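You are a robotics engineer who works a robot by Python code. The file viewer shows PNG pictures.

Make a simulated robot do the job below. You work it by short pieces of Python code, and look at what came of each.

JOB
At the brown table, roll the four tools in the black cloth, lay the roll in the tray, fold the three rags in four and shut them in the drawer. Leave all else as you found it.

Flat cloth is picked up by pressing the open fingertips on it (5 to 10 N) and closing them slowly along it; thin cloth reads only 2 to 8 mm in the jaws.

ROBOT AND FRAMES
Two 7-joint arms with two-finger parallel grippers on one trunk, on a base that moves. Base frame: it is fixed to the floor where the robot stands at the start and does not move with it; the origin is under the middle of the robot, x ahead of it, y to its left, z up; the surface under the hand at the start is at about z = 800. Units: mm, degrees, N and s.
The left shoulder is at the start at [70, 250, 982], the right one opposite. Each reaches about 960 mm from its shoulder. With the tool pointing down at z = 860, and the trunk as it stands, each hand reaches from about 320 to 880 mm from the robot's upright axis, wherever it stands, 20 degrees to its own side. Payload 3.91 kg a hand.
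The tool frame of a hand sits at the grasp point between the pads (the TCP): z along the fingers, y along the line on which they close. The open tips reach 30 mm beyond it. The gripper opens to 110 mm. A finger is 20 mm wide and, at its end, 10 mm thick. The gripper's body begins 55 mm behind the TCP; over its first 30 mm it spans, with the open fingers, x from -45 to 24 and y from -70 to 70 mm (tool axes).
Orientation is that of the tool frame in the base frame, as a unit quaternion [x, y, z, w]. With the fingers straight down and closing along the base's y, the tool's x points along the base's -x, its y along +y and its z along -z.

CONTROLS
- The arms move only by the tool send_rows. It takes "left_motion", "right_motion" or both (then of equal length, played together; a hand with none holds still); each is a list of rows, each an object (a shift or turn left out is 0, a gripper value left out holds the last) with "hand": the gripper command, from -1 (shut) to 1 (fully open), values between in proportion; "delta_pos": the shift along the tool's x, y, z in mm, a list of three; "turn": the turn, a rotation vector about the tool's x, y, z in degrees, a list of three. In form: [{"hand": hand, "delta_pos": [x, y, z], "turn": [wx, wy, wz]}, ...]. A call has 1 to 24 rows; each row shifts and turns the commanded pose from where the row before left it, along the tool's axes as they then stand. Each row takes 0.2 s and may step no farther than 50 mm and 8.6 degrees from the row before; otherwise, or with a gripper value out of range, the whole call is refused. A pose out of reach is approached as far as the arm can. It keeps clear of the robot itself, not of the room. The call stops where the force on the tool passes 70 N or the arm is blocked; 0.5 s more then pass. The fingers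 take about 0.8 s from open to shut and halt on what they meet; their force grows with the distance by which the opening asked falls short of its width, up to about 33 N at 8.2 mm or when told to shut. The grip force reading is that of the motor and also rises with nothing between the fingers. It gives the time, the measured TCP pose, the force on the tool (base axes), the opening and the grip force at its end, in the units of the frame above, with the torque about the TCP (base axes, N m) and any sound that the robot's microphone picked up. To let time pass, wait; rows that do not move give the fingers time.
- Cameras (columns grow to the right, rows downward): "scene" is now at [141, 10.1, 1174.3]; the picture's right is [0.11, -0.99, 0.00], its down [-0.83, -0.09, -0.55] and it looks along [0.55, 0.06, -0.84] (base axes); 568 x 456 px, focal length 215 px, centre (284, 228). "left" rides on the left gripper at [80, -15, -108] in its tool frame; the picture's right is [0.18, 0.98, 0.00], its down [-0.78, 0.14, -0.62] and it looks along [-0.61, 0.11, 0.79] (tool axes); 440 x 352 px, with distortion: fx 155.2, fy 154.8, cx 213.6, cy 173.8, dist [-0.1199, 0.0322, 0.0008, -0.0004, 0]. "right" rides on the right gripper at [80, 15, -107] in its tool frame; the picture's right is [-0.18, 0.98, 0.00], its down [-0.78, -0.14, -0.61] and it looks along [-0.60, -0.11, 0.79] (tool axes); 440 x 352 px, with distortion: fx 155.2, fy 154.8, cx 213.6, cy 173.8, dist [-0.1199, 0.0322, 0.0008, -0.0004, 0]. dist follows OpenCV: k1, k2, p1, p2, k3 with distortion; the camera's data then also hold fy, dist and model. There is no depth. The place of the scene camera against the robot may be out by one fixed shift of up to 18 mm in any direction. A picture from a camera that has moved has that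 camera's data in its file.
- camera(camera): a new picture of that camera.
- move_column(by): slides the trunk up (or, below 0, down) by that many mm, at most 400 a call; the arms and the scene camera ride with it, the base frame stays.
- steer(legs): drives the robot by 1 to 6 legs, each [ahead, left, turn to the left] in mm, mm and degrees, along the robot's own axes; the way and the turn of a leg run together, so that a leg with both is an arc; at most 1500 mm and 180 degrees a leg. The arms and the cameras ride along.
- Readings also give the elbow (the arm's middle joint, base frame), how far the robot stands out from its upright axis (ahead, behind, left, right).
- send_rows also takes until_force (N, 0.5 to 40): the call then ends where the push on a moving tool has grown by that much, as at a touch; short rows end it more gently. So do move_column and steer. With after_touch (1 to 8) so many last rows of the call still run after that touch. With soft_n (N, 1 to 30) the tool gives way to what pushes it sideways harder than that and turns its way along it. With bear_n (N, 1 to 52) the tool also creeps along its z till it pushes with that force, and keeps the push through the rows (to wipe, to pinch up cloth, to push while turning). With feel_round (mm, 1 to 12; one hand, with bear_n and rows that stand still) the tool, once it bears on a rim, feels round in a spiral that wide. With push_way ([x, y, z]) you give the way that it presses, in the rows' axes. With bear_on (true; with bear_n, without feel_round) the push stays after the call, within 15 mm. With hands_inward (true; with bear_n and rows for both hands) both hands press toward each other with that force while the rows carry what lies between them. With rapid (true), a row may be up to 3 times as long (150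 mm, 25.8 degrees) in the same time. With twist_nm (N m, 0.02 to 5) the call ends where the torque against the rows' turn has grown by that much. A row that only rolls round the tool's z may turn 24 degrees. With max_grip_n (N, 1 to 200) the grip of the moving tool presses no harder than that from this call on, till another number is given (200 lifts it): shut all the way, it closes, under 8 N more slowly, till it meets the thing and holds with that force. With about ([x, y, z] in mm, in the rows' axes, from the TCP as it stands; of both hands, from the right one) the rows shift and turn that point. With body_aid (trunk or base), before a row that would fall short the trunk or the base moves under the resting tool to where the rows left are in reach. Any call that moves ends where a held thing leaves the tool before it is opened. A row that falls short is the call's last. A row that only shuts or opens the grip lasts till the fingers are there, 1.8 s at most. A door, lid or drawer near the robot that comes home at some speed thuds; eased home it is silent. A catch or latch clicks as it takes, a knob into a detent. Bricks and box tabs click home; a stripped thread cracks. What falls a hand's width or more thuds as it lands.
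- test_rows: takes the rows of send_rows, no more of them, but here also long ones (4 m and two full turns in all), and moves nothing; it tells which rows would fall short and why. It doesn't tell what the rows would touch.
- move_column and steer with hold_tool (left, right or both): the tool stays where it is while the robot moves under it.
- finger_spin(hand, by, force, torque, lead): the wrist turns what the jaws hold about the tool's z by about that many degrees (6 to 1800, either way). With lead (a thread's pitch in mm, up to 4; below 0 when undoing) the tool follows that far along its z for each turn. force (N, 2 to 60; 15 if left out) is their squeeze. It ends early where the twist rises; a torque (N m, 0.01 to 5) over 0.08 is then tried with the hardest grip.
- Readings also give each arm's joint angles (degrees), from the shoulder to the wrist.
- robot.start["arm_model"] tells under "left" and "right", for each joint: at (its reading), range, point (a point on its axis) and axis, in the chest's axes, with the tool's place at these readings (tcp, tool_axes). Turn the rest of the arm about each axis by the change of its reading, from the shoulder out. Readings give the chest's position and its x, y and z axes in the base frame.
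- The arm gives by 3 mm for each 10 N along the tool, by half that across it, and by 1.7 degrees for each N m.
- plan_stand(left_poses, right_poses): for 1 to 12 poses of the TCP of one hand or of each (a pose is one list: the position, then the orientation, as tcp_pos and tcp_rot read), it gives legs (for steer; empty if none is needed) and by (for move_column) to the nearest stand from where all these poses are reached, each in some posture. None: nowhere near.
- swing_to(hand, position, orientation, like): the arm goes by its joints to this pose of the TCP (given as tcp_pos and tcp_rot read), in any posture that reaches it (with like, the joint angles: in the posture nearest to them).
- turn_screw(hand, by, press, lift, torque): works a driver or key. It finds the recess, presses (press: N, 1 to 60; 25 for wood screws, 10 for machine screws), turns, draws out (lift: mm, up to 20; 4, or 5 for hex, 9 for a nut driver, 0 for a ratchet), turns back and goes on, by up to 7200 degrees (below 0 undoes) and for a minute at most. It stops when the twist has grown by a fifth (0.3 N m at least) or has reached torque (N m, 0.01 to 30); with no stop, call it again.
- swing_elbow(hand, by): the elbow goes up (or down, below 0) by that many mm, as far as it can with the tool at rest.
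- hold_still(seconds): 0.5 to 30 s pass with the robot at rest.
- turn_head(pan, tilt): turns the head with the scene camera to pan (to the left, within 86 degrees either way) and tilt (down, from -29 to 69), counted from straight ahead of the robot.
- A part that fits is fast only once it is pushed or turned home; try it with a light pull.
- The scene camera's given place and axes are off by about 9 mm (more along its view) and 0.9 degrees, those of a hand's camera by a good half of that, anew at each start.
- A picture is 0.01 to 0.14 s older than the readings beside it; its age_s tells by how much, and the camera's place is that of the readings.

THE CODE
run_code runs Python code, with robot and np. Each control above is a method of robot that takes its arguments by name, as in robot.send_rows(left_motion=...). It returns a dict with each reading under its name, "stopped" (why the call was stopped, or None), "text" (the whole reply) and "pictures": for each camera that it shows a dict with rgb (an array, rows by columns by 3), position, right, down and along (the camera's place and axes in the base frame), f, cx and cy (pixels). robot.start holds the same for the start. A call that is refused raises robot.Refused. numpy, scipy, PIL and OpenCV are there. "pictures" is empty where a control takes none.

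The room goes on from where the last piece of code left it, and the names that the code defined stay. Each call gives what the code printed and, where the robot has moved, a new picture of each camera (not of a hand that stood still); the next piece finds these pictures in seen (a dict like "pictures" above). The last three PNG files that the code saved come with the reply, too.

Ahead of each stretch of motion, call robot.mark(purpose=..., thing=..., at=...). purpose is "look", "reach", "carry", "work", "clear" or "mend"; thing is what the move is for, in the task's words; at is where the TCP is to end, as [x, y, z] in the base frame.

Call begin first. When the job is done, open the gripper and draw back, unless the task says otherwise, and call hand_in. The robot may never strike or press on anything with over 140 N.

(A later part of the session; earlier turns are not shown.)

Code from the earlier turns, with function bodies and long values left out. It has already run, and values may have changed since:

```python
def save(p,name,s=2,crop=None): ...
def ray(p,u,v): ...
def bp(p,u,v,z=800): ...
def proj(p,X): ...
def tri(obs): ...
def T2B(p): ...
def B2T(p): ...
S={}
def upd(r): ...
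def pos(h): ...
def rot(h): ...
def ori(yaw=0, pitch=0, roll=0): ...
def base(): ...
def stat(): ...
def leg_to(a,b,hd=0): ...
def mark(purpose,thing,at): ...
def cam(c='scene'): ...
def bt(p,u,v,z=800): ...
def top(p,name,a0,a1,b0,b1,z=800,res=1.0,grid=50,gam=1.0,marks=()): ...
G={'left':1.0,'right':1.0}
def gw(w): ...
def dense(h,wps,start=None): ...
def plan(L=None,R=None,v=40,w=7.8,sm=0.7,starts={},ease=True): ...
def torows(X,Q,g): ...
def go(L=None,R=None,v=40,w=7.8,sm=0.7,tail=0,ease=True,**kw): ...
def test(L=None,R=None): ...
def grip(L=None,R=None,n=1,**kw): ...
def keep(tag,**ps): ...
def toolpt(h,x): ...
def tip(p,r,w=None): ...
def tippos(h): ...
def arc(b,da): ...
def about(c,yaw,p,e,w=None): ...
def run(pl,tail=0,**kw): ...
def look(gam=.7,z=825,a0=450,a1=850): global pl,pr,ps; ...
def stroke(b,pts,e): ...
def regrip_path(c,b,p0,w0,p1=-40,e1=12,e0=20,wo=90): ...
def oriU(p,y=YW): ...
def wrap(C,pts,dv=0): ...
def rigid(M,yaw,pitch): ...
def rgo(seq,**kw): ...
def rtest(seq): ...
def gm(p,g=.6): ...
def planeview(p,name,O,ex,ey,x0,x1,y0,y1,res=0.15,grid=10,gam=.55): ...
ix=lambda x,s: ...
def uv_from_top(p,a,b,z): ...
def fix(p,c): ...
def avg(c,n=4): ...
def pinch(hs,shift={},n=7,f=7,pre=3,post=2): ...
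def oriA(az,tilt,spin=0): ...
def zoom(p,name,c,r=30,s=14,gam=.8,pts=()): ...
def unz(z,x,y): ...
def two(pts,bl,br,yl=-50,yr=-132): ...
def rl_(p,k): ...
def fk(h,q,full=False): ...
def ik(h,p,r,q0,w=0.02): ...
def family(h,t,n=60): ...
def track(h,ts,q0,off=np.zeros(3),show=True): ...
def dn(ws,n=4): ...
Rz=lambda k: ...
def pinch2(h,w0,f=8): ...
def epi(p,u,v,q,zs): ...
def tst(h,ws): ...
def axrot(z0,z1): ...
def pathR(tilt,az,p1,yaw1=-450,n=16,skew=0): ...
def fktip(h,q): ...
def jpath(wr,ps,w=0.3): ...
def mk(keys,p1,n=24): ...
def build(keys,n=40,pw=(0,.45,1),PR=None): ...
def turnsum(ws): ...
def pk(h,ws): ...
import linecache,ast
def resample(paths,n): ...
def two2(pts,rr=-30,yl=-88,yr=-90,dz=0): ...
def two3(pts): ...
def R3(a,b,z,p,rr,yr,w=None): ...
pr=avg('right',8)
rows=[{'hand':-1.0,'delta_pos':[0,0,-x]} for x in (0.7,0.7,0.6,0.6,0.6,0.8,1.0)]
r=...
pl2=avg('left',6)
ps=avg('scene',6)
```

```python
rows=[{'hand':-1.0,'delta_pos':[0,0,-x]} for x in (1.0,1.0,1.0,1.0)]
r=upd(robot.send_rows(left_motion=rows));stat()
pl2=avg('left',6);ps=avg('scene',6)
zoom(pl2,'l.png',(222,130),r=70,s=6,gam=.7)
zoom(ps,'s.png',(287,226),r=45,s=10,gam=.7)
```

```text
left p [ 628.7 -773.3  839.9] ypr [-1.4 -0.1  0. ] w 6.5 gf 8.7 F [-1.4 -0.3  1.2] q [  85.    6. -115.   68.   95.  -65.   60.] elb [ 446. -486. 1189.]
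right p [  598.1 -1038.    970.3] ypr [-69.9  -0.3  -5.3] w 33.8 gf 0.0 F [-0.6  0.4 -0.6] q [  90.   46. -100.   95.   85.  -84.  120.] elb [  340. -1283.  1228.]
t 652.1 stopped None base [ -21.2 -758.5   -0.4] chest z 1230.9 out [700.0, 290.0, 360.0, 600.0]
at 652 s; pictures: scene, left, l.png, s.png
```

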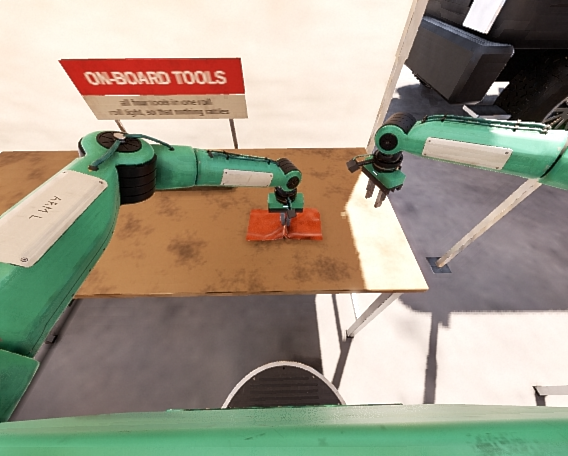

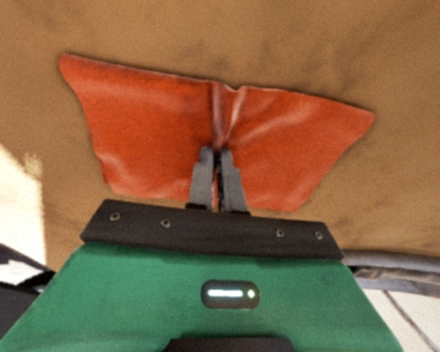

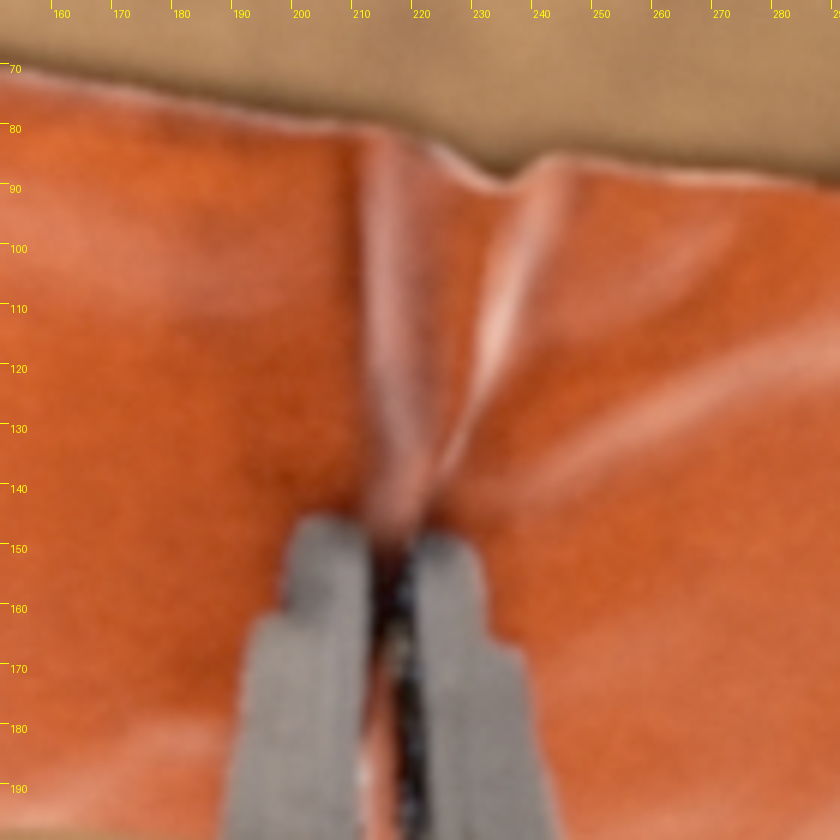

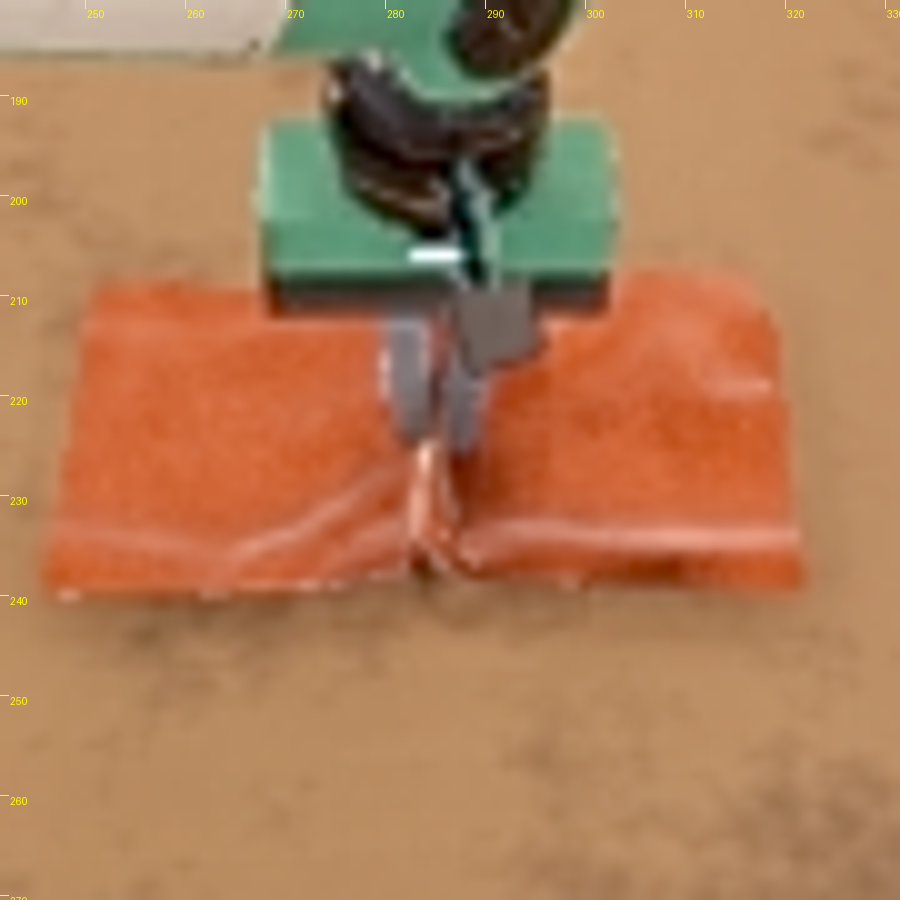

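```python
r=upd(robot.send_rows(left_motion=[{'hand':-1.0}]*3,max_grip_n=30));stat()
pl2=avg('left',6)
zoom(pl2,'l.png',(222,150),r=40,s=10,gam=.45)
```

```text
left p [ 628.6 -773.3  839.9] ypr [-1.4 -0.1  0. ] w 6.5 gf 8.5 F [-1.3 -0.2  1.2] q [  85.    6. -115.   68.   95.  -65.   60.] elb [ 446. -486. 1189.]
right p [  598.1 -1038.    970.2] ypr [-69.9  -0.3  -5.3] w 33.8 gf 0.1 F [-0.7  0.4 -0.7] q [  90.   46. -100.   95.   85.  -84.  120.] elb [  340. -1283.  1228.]
t 652.8 stopped None base [ -21.2 -758.5   -0.4] chest z 1230.9 out [700.0, 290.0, 360.0, 600.0]
at 653 s; pictures: scene, l.png
```

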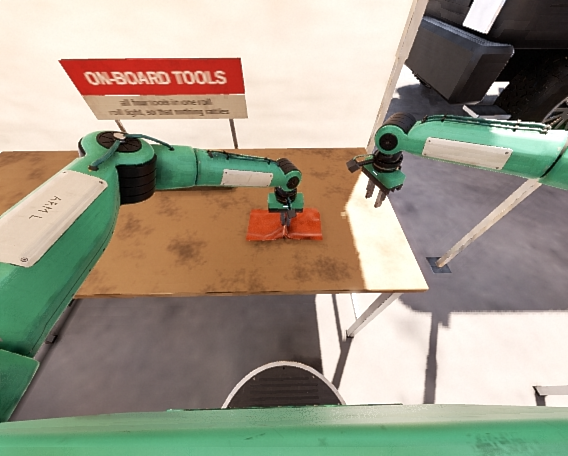

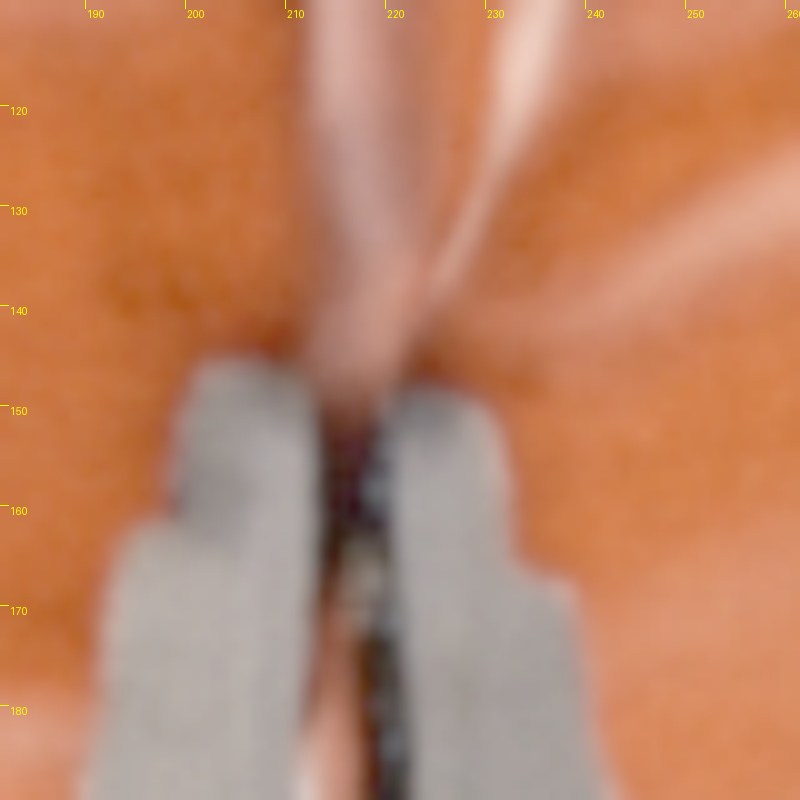

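```python
mark('mend','orange rag',[628,-774,838])
go(L=[([628,-774,843],ori(-1.5,0),24),([628,-774,842],ori(-1.5,0),56)],v=4,sm=0,tail=1,max_grip_n=200)
pa=avg('left',3);print(S['left_grip_width'])
wsq=np.linspace(56,12,9)[1:]
rows=[{'hand':G['left']}]*2+[{'hand':gw(x)} for x in wsq]+[{'hand':gw(12)}]
G['left']=gw(12)
upd(robot.send_rows(left_motion=rows,bear_n=8));stat()
pl2=avg('left',6);ps=avg('scene',6)
zoom(pa,'a.png',(222,135),r=70,s=5,gam=.6)
zoom(pl2,'l.png',(222,135),r=70,s=6,gam=.6)
top(ps,'t.png',480,760,-980,-560,803,res=0.45,grid=20,gam=.9,marks=[pos('left')])
```

```text
56.4
left p [ 628.4 -774.3  832.9] ypr [-1.4 -0.1  0.2] w 12.8 gf 2.8 F [-0.9  0.2  0.7] q [  84.    6. -114.   67.   94.  -65.   60.] elb [ 446. -488. 1182.]
right p [  598.2 -1038.1   970.2] ypr [-69.9  -0.3  -5.3] w 33.8 gf 0.0 F [-0.5  0.1 -0.4] q [  90.   46. -100.   95.   85.  -84.  120.] elb [  340. -1283.  1228.]
t 658.6 stopped stopped in row 11 (left hand): the held thing left the tool; the commanded pose is now the measured one base [ -21.2 -758.5   -0.4] chest z 1230.8 out [700.0, 290.0, 350.0, 600.0]
at 659 s; pictures: scene, left, a.png, l.png, t.png
```

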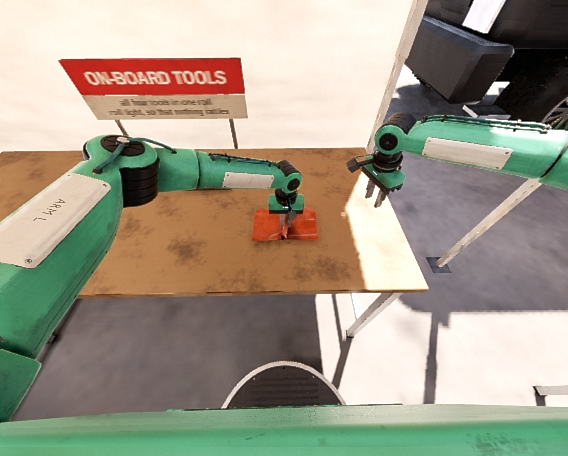

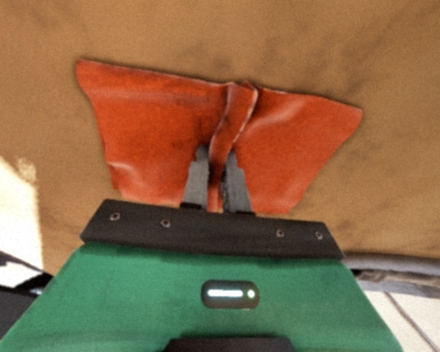

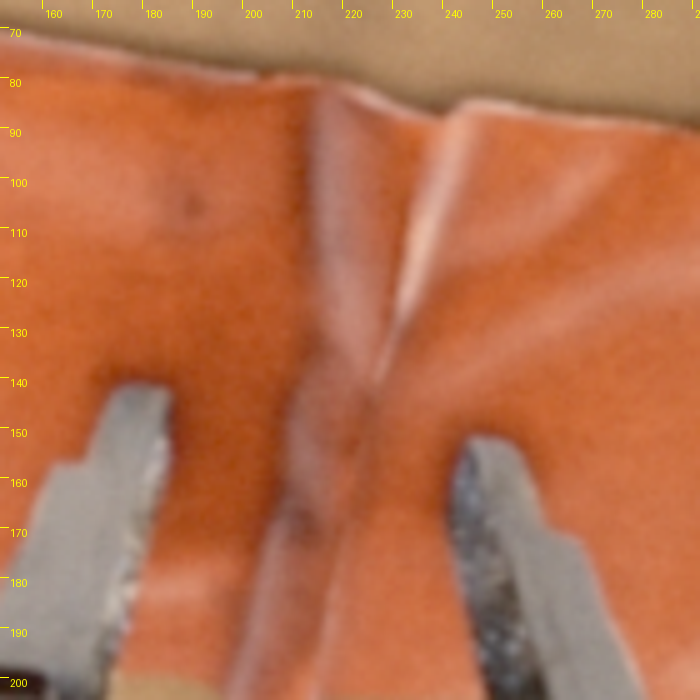

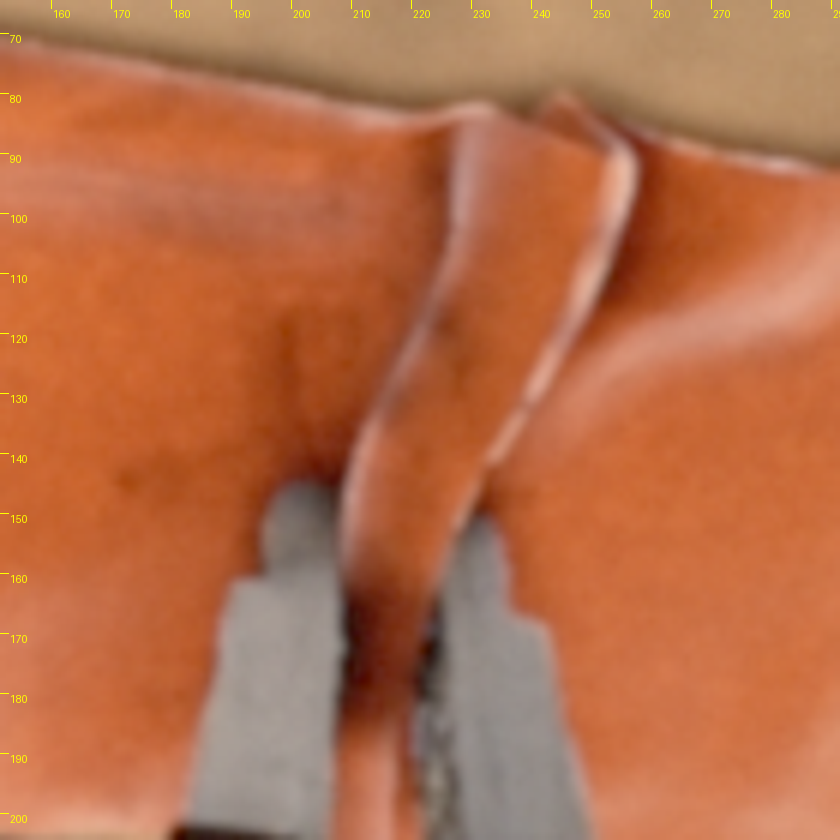

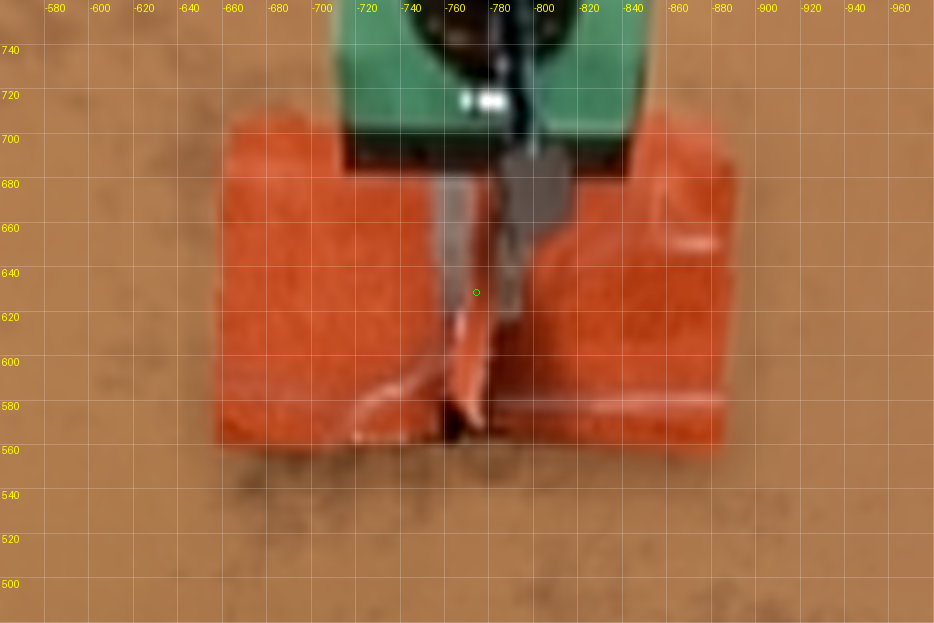

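```python
mark('work','orange rag',[628,-774,875])
upd(robot.send_rows(left_motion=[{'hand':G['left'],'delta_pos':[0,0,-3]},{'hand':-1.0}]));G['left']=-1.0
stat()
if S['left_gripper_force']>18:
    go(L=[([628,-774,848],ori(-1.5,0)),([628,-774,882],ori(-1.5,0))],v=[7,12]);stat()
pl2=avg('left',6);ps=avg('scene',6)
zoom(pl2,'l.png',(222,135),r=90,s=5,gam=.6)
zoom(ps,'s.png',(287,222),r=40,s=11,gam=.7)
```

```text
left p [ 628.9 -774.3  835.9] ypr [-1.4  0.1 -0.1] w 3.4 gf 32.8 F [-0.8  0.   0.2] q [  84.    6. -114.   67.   94.  -65.   60.] elb [ 447. -486. 1183.]
right p [  598.2 -1037.9   970.3] ypr [-69.9  -0.3  -5.3] w 33.8 gf 0.0 F [-0.7  0.1 -0.4] q [  90.   46. -100.   95.   85.  -84.  120.] elb [  340. -1283.  1228.]
t 659.8 stopped None base [ -21.2 -758.5   -0.4] chest z 1230.9 out [700.0, 290.0, 350.0, 600.0]
left p [ 627.9 -774.4  881.3] ypr [-1.4 -0.4 -0.1] w 3.4 gf 33.4 F [-0.8  0.2 -0.5] q [  88.    8. -112.   71.   95.  -68.   62.] elb [ 447. -474. 1209.]
right p [  598.2 -1038.1   970.2] ypr [-69.9  -0.3  -5.3] w 33.8 gf 0.1 F [-0.7  0.1 -0.7] q [  90.   46. -100.   95.   85.  -84.  120.] elb [  340. -1283.  1228.]
t 661.3 stopped None base [ -21.2 -758.5   -0.4] chest z 1230.9 out [700.0, 290.0, 360.0, 600.0]
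at 662 s; pictures: scene, left, l.png, s.png
```

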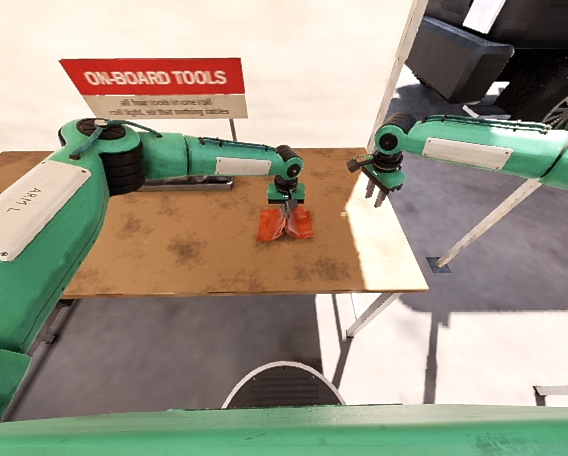

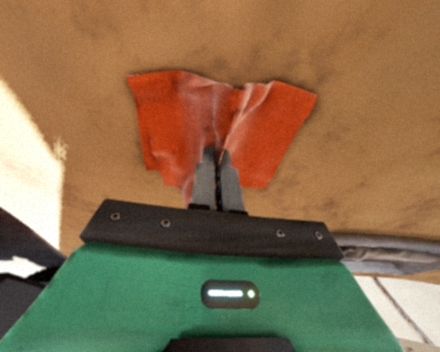

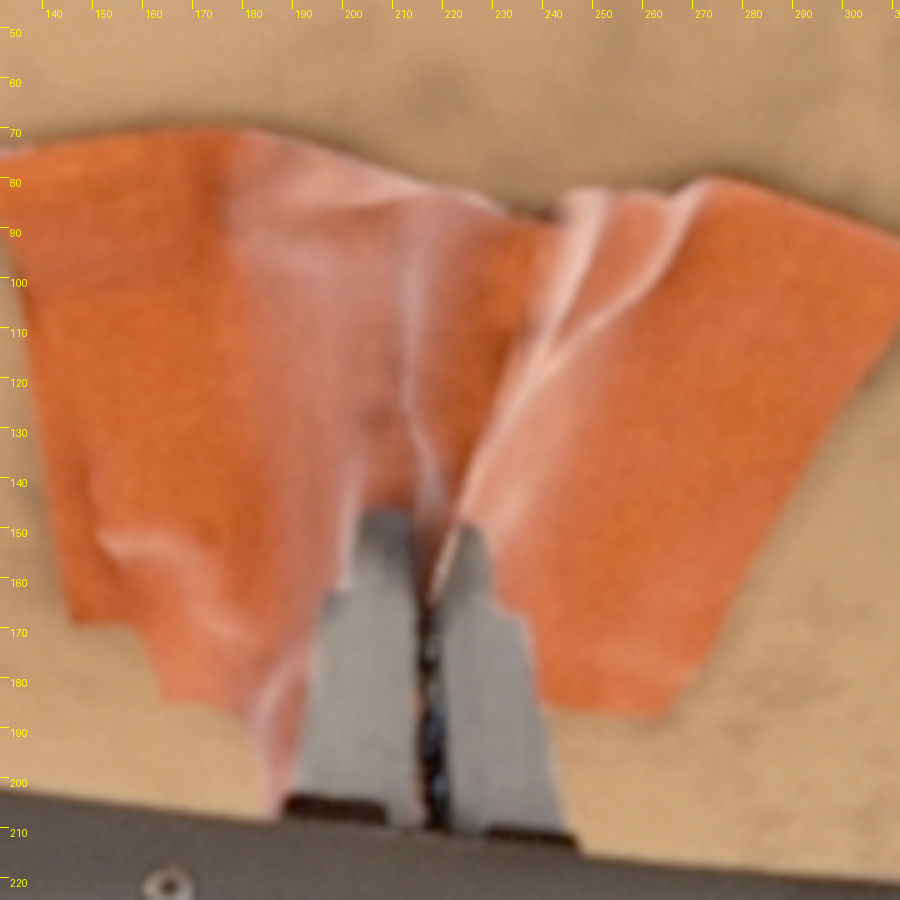

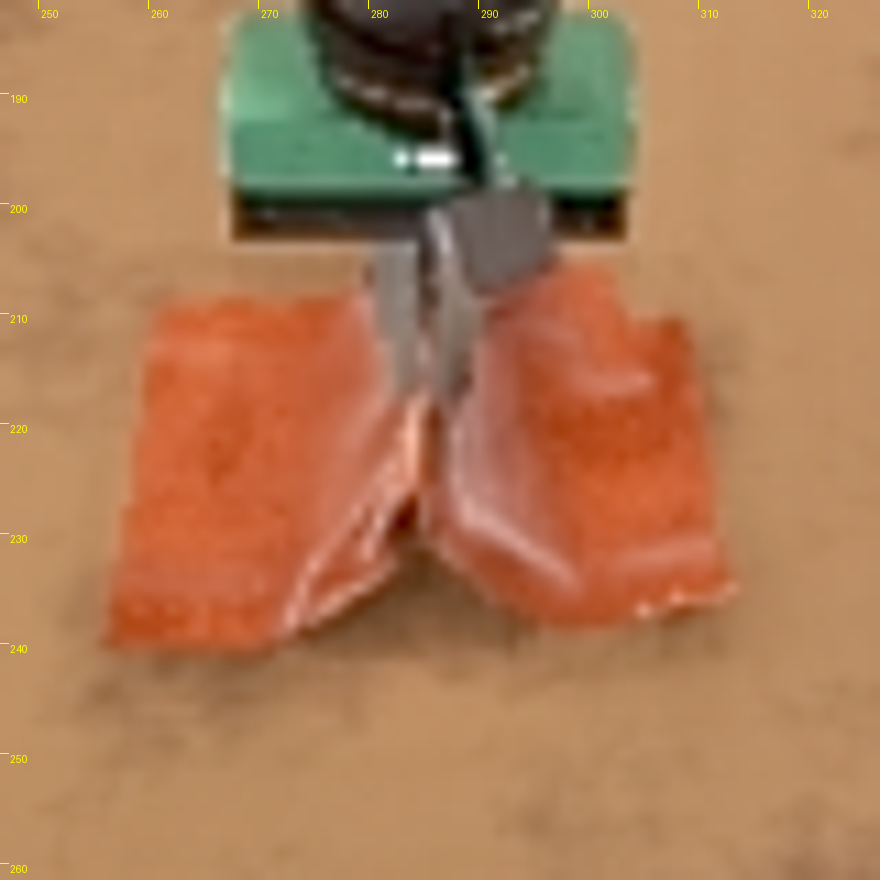

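```python
mark('work','orange rag',[600,-760,1000])
go(L=[([627,-774,925],ori(-1.5,0))],v=12);stat()
pl2=avg('left',6);ps=avg('scene',6);pr=avg('right',6)
zoom(pl2,'l.png',(215,125),r=75,s=6,gam=.6)
zoom(ps,'s.png',(287,218),r=36,s=12,gam=.7)
```

```text
left p [ 626.  -774.4  925.2] ypr [-1.5  0.3  0.2] w 3.4 gf 33.1 F [-0.9 -0.  -0.6] q [  92.    9. -110.   74.   97.  -71.   62.] elb [ 448. -468. 1235.]
right p [  598.2 -1038.    970.1] ypr [-69.9  -0.3  -5.3] w 33.8 gf 0.1 F [-0.5 -0.  -0.6] q [  90.   46. -100.   95.   85.  -84.  120.] elb [  340. -1283.  1228.]
t 663.1 stopped None base [ -21.2 -758.5   -0.4] chest z 1231.5 out [700.0, 290.0, 370.0, 600.0]
at 663 s; pictures: scene, left, l.png, s.png
```

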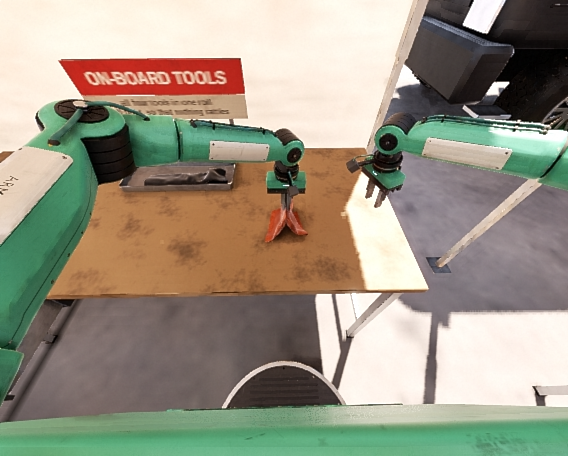

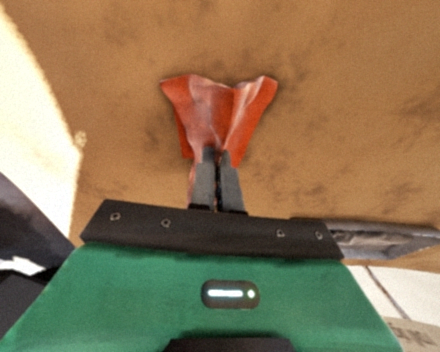

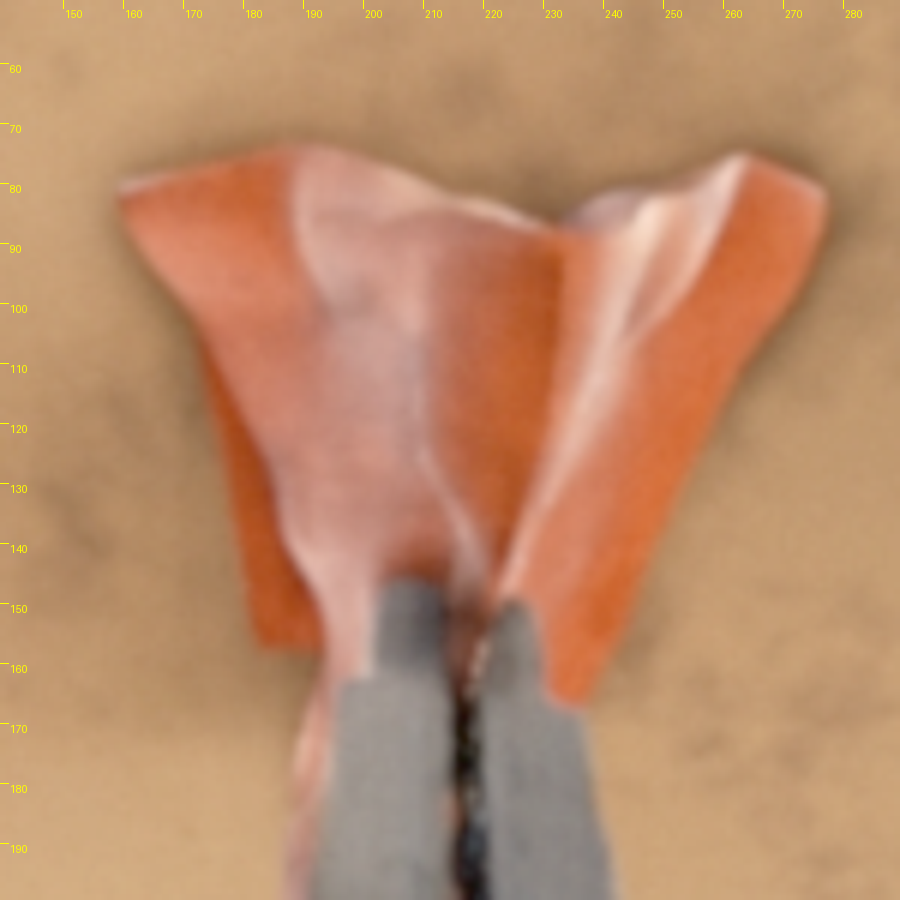

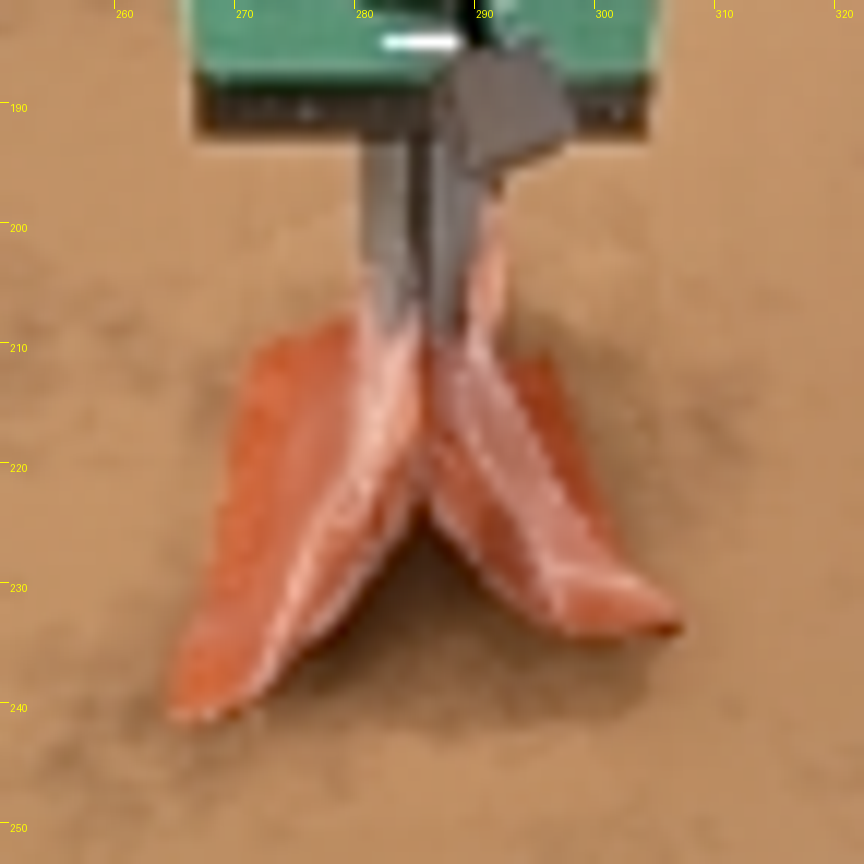

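```python
go(L=[([622,-772,965],ori(-1,0)),([595,-745,1003],ori(0,0))],v=[14,16],tail=2);stat()
pl2=avg('left',6);ps=avg('scene',6);pr=avg('right',6)
zoom(pl2,'l.png',(215,125),r=65,s=7,gam=.6)
zoom(ps,'s.png',proj(ps,T2B(tippos('left')-[0,0,50])),r=36,s=12,gam=.7)
print(proj(pr,T2B(tippos('left')-[0,0,50])))
```

```text
left p [ 595.7 -744.5 1002.5] ypr [ 0.1 -0.2  0.3] w 3.4 gf 33.2 F [-0.8 -0.1 -0.5] q [ 100.   16. -109.   86.  100.  -75.   68.] elb [ 435. -421. 1290.]
right p [  598.4 -1038.    970. ] ypr [-69.9  -0.3  -5.3] w 33.8 gf 0.0 F [-0.4 -0.1 -0.4] q [  90.   46. -100.   95.   85.  -84.  120.] elb [  340. -1283.  1228.]
t 665.6 stopped None base [ -21.2 -758.5   -0.4] chest z 1231.2 out [680.0, 290.0, 410.0, 600.0]
[-33732.9 195297.5]
at 666 s; pictures: scene, left, l.png, s.png
```

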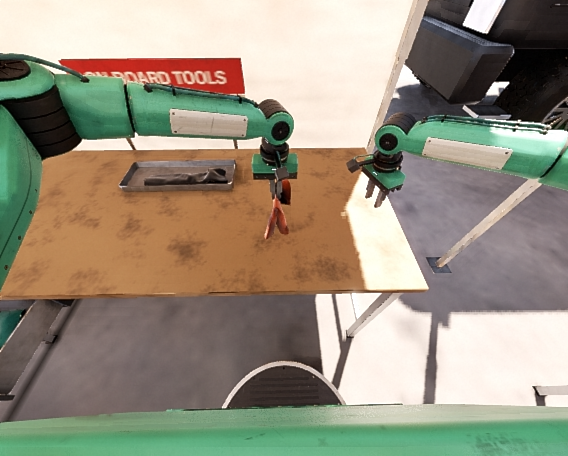

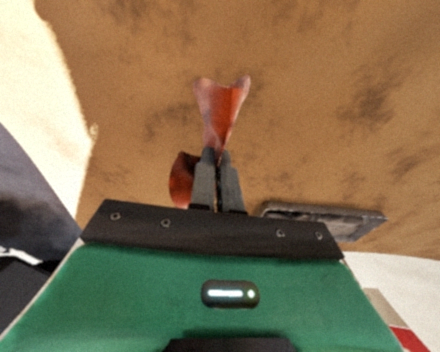

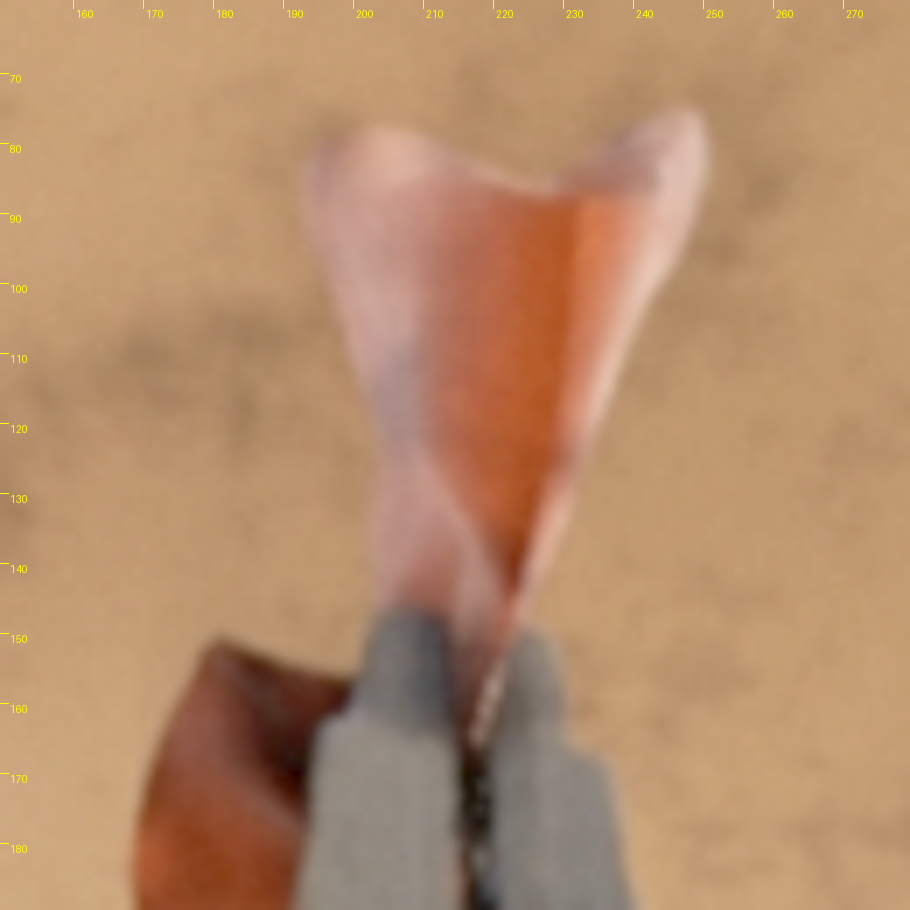

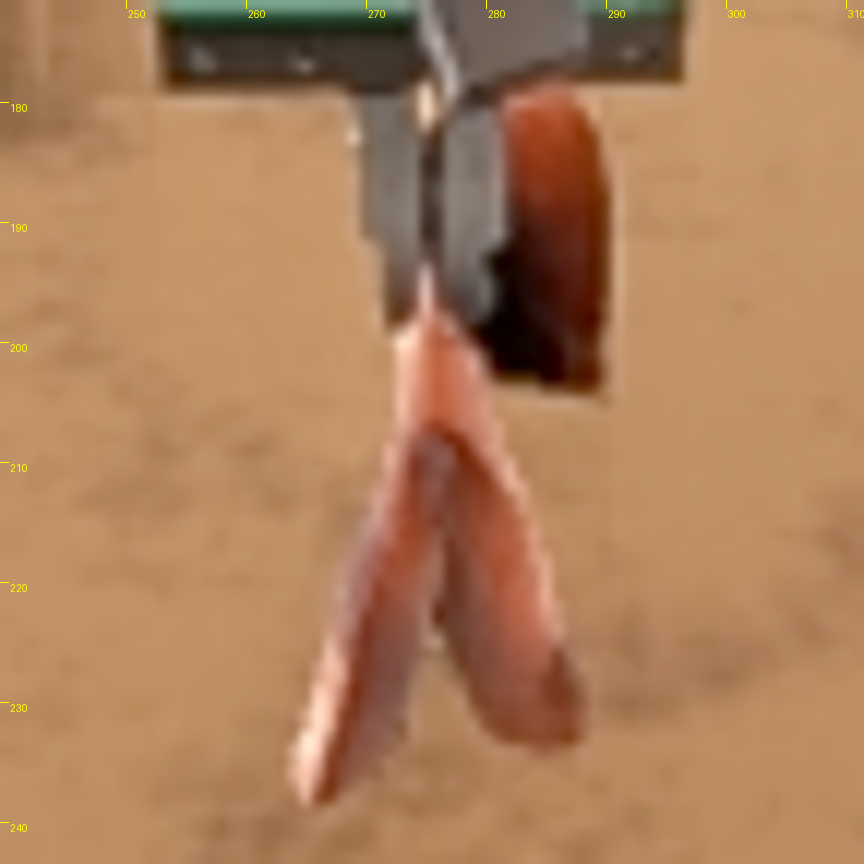

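```python
for nm,u1,u2 in (('far right',(289.8,204.3),(180,150.5)),('near left',(265.5,238.3),(247,75)),('near right',(286,233),(196,80))):
    X=tri([(ps,*u1),(pl2,*u2)]);print(nm,X if not isinstance(X,tuple) else X, B2T(X[0] if isinstance(X,tuple) else X))
zoom(pl2,'l.png',(200,175),r=45,s=10,gam=.6)
print(tippos('left'))
```

```text
far right [ 304.9 -975.1  886.7] [ 646.6 -791.   886.7]
near left [ 218.9 -853.5  865.7] [ 521.4 -710.3  865.7]
near right [ 211.9 -922.2  866.1] [ 540.6 -776.7  866.1]
[ 595.8 -744.4  972.5]
at 666 s; pictures: l.png
```

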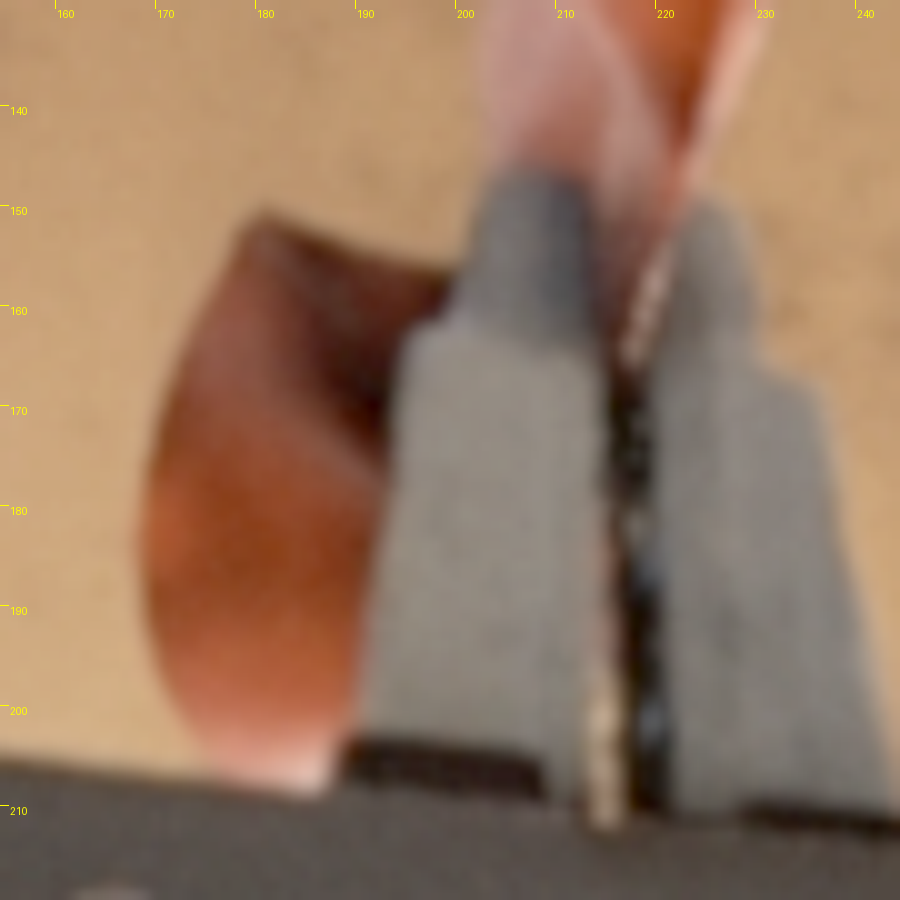

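```python
mark('carry','orange rag',[285,350,720])
r=upd(robot.steer(legs=[leg_to(-22,-153,0)]))
stat()
ps=avg('scene',6);pl2=avg('left',4)
top(ps,'t.png',100,460,-40,620,675,res=0.7,grid=20,gam=.6)
zoom(ps,'s.png',proj(ps,T2B(tippos('left')-[0,0,50])),r=36,s=10,gam=.7)
```

```text
left p [ 589.6 -146.5 1002.9] ypr [ 1.  -0.2  0.3] w 3.4 gf 32.9 F [-0.7 -0.1 -0.4] q [ 100.   16. -109.   86.  100.  -75.   68.] elb [ 424.  176. 1290.]
right p [ 597.5 -439.8  969.4] ypr [-69.   -0.4  -5.2] w 33.8 gf 0.0 F [-0.8  0.3 -0.3] q [  90.   46. -100.   95.   85.  -84.  120.] elb [ 343. -688. 1228.]
t 669.7 stopped None base [ -24.2 -174.     0.4] chest z 1231.2 out [680.0, 290.0, 410.0, 600.0]
at 672 s; pictures: scene, right, left, t.png, s.png
```

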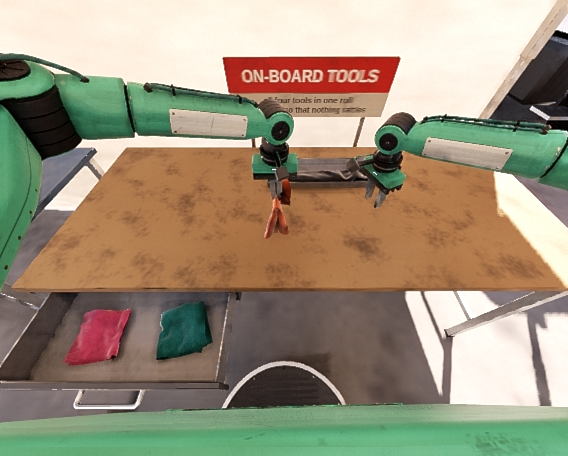

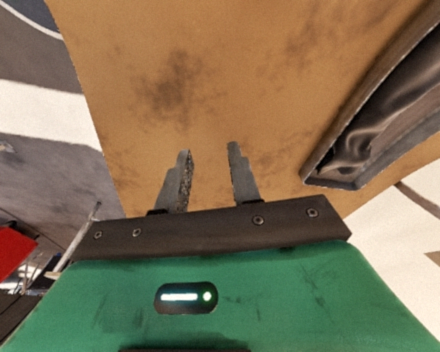

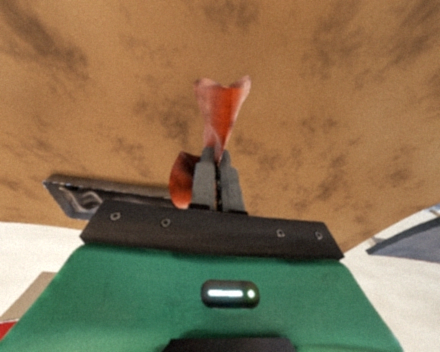

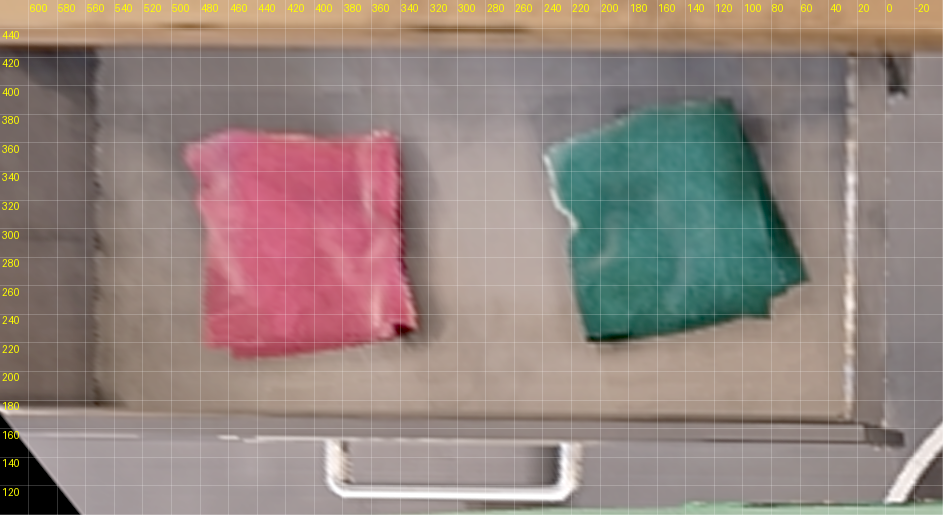

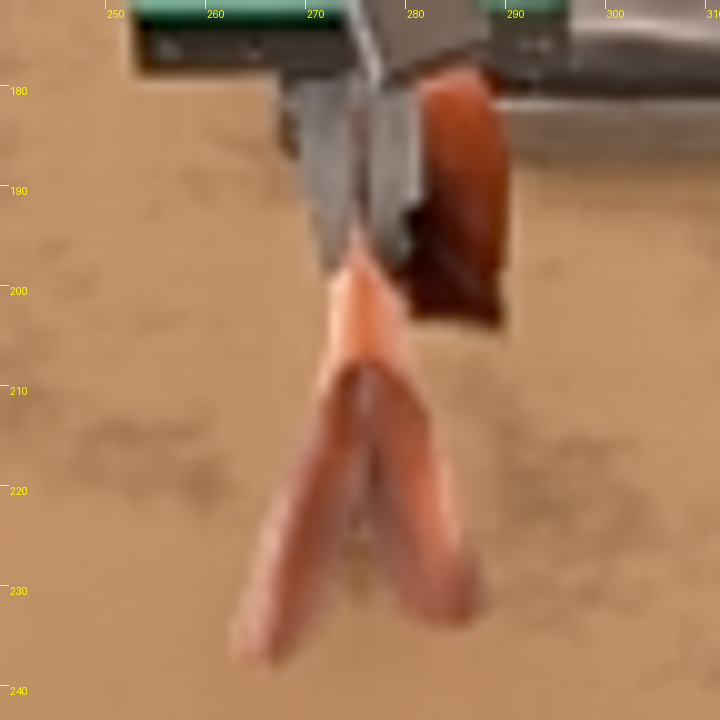

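```python
W=[([470,10,1008],ori(0,0)),([335,125,1003],ori(0,0)),([280,160,965],ori(0,0)),([276,168,880],ori(0,0)),tip([275,178,808],ori(0,0))]
W2=[tip([276,196,782],ori(0,0,-2)),tip([278,237,769],ori(0,0,-9)),tip([281,277,753],ori(0,0,-17)),tip([284,320,724],ori(0,0,-27)),tip([286,348,704],ori(0,0,-33)),tip([287,362,695],ori(0,0,-35))]
test(L=W+W2)
for x in track('left',W+W2,S['left_joint angles']): print(x,fk('left',x[2],True)[2][3].round())
r=go(L=W,v=[36,36,26,22,16],tail=2)
stat()
ps=avg('scene',6);pl2=avg('left',6)
top(pl2,'l.png',130,440,20,520,675,res=0.6,grid=20,gam=.6)
zoom(ps,'s.png',proj(ps,T2B(tippos('left')-[0,0,50])),r=45,s=10,gam=.7)
```

```text
left hand would fall short: row 3 (row 3: joint 4 at its end (1 is at the shoulder); short by 29.0 mm and 0.0 degrees; another posture of the arm reaches the last pose; with body_aid the robot looks for a place from which the rows are in reach)
(0, 27, array([ 105.,   43., -113.,  117.,   94.,  -73.,   71.])) [ 336.  341. 1304.]
(0, 3, array([ 107.,   71., -117.,  141.,   85.,  -79.,   68.])) [ 181.  452. 1267.]
(12, 0, array([ 103.,   82., -122.,  144.,   76.,  -78.,   62.])) [ 110.  473. 1239.]
(0, 3, array([  82.,   81., -118.,  141.,   60.,  -69.,   65.])) [ 115.  471. 1213.]
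(0, 8, array([  74.,   79., -117.,  136.,   54.,  -64.,   65.])) [ 125.  468. 1198.]
(0, 12, array([  71.,   81., -117.,  132.,   54.,  -58.,   61.])) [ 110.  471. 1198.]
(0, 19, array([  70.,   87., -117.,  125.,   66.,  -48.,   43.])) [  71.  477. 1211.]
(0, 29, array([  69.,   90., -117.,  115.,   87.,  -40.,   19.])) [  51.  478. 1218.]
(0, 30, array([  64.,   88., -117.,  101.,  119.,  -38.,  -16.])) [  62.  478. 1211.]
(0, 27, array([  53.,   85., -109.,   90.,  137.,  -43.,  -35.])) [  76.  475. 1195.]
(0, 24, array([ 37.,  83., -93.,  85., 140., -47., -39.])) [  78.  473. 1178.]
left hand out of reach, approached as far as the arm can: row 13 (row 13: joint 4 at its end (1 is at the shoulder); short by 8.0 mm and 0.0 degrees)
left p [303.9 148.  979.2] ypr [-0.2  0.2 -0.2] w 3.4 gf 32.1 F [-0.7 -0.2 -0.3] q [ 108.   78. -124.  144.   80.  -78.   66.] elb [ 135.  469. 1254.]
right p [ 597.7 -437.3  970.2] ypr [-68.9  -0.4  -5.3] w 33.8 gf 0.2 F [-0.9  0.1 -0.5] q [  90.   46. -100.   95.   85.  -84.  120.] elb [ 344. -687. 1228.]
t 676.0 stopped None base [ -24.2 -174.1    0.4] chest z 1231.7 out [680.0, 290.0, 710.0, 600.0]
at 678 s; pictures: scene, left, l.png, s.png
```

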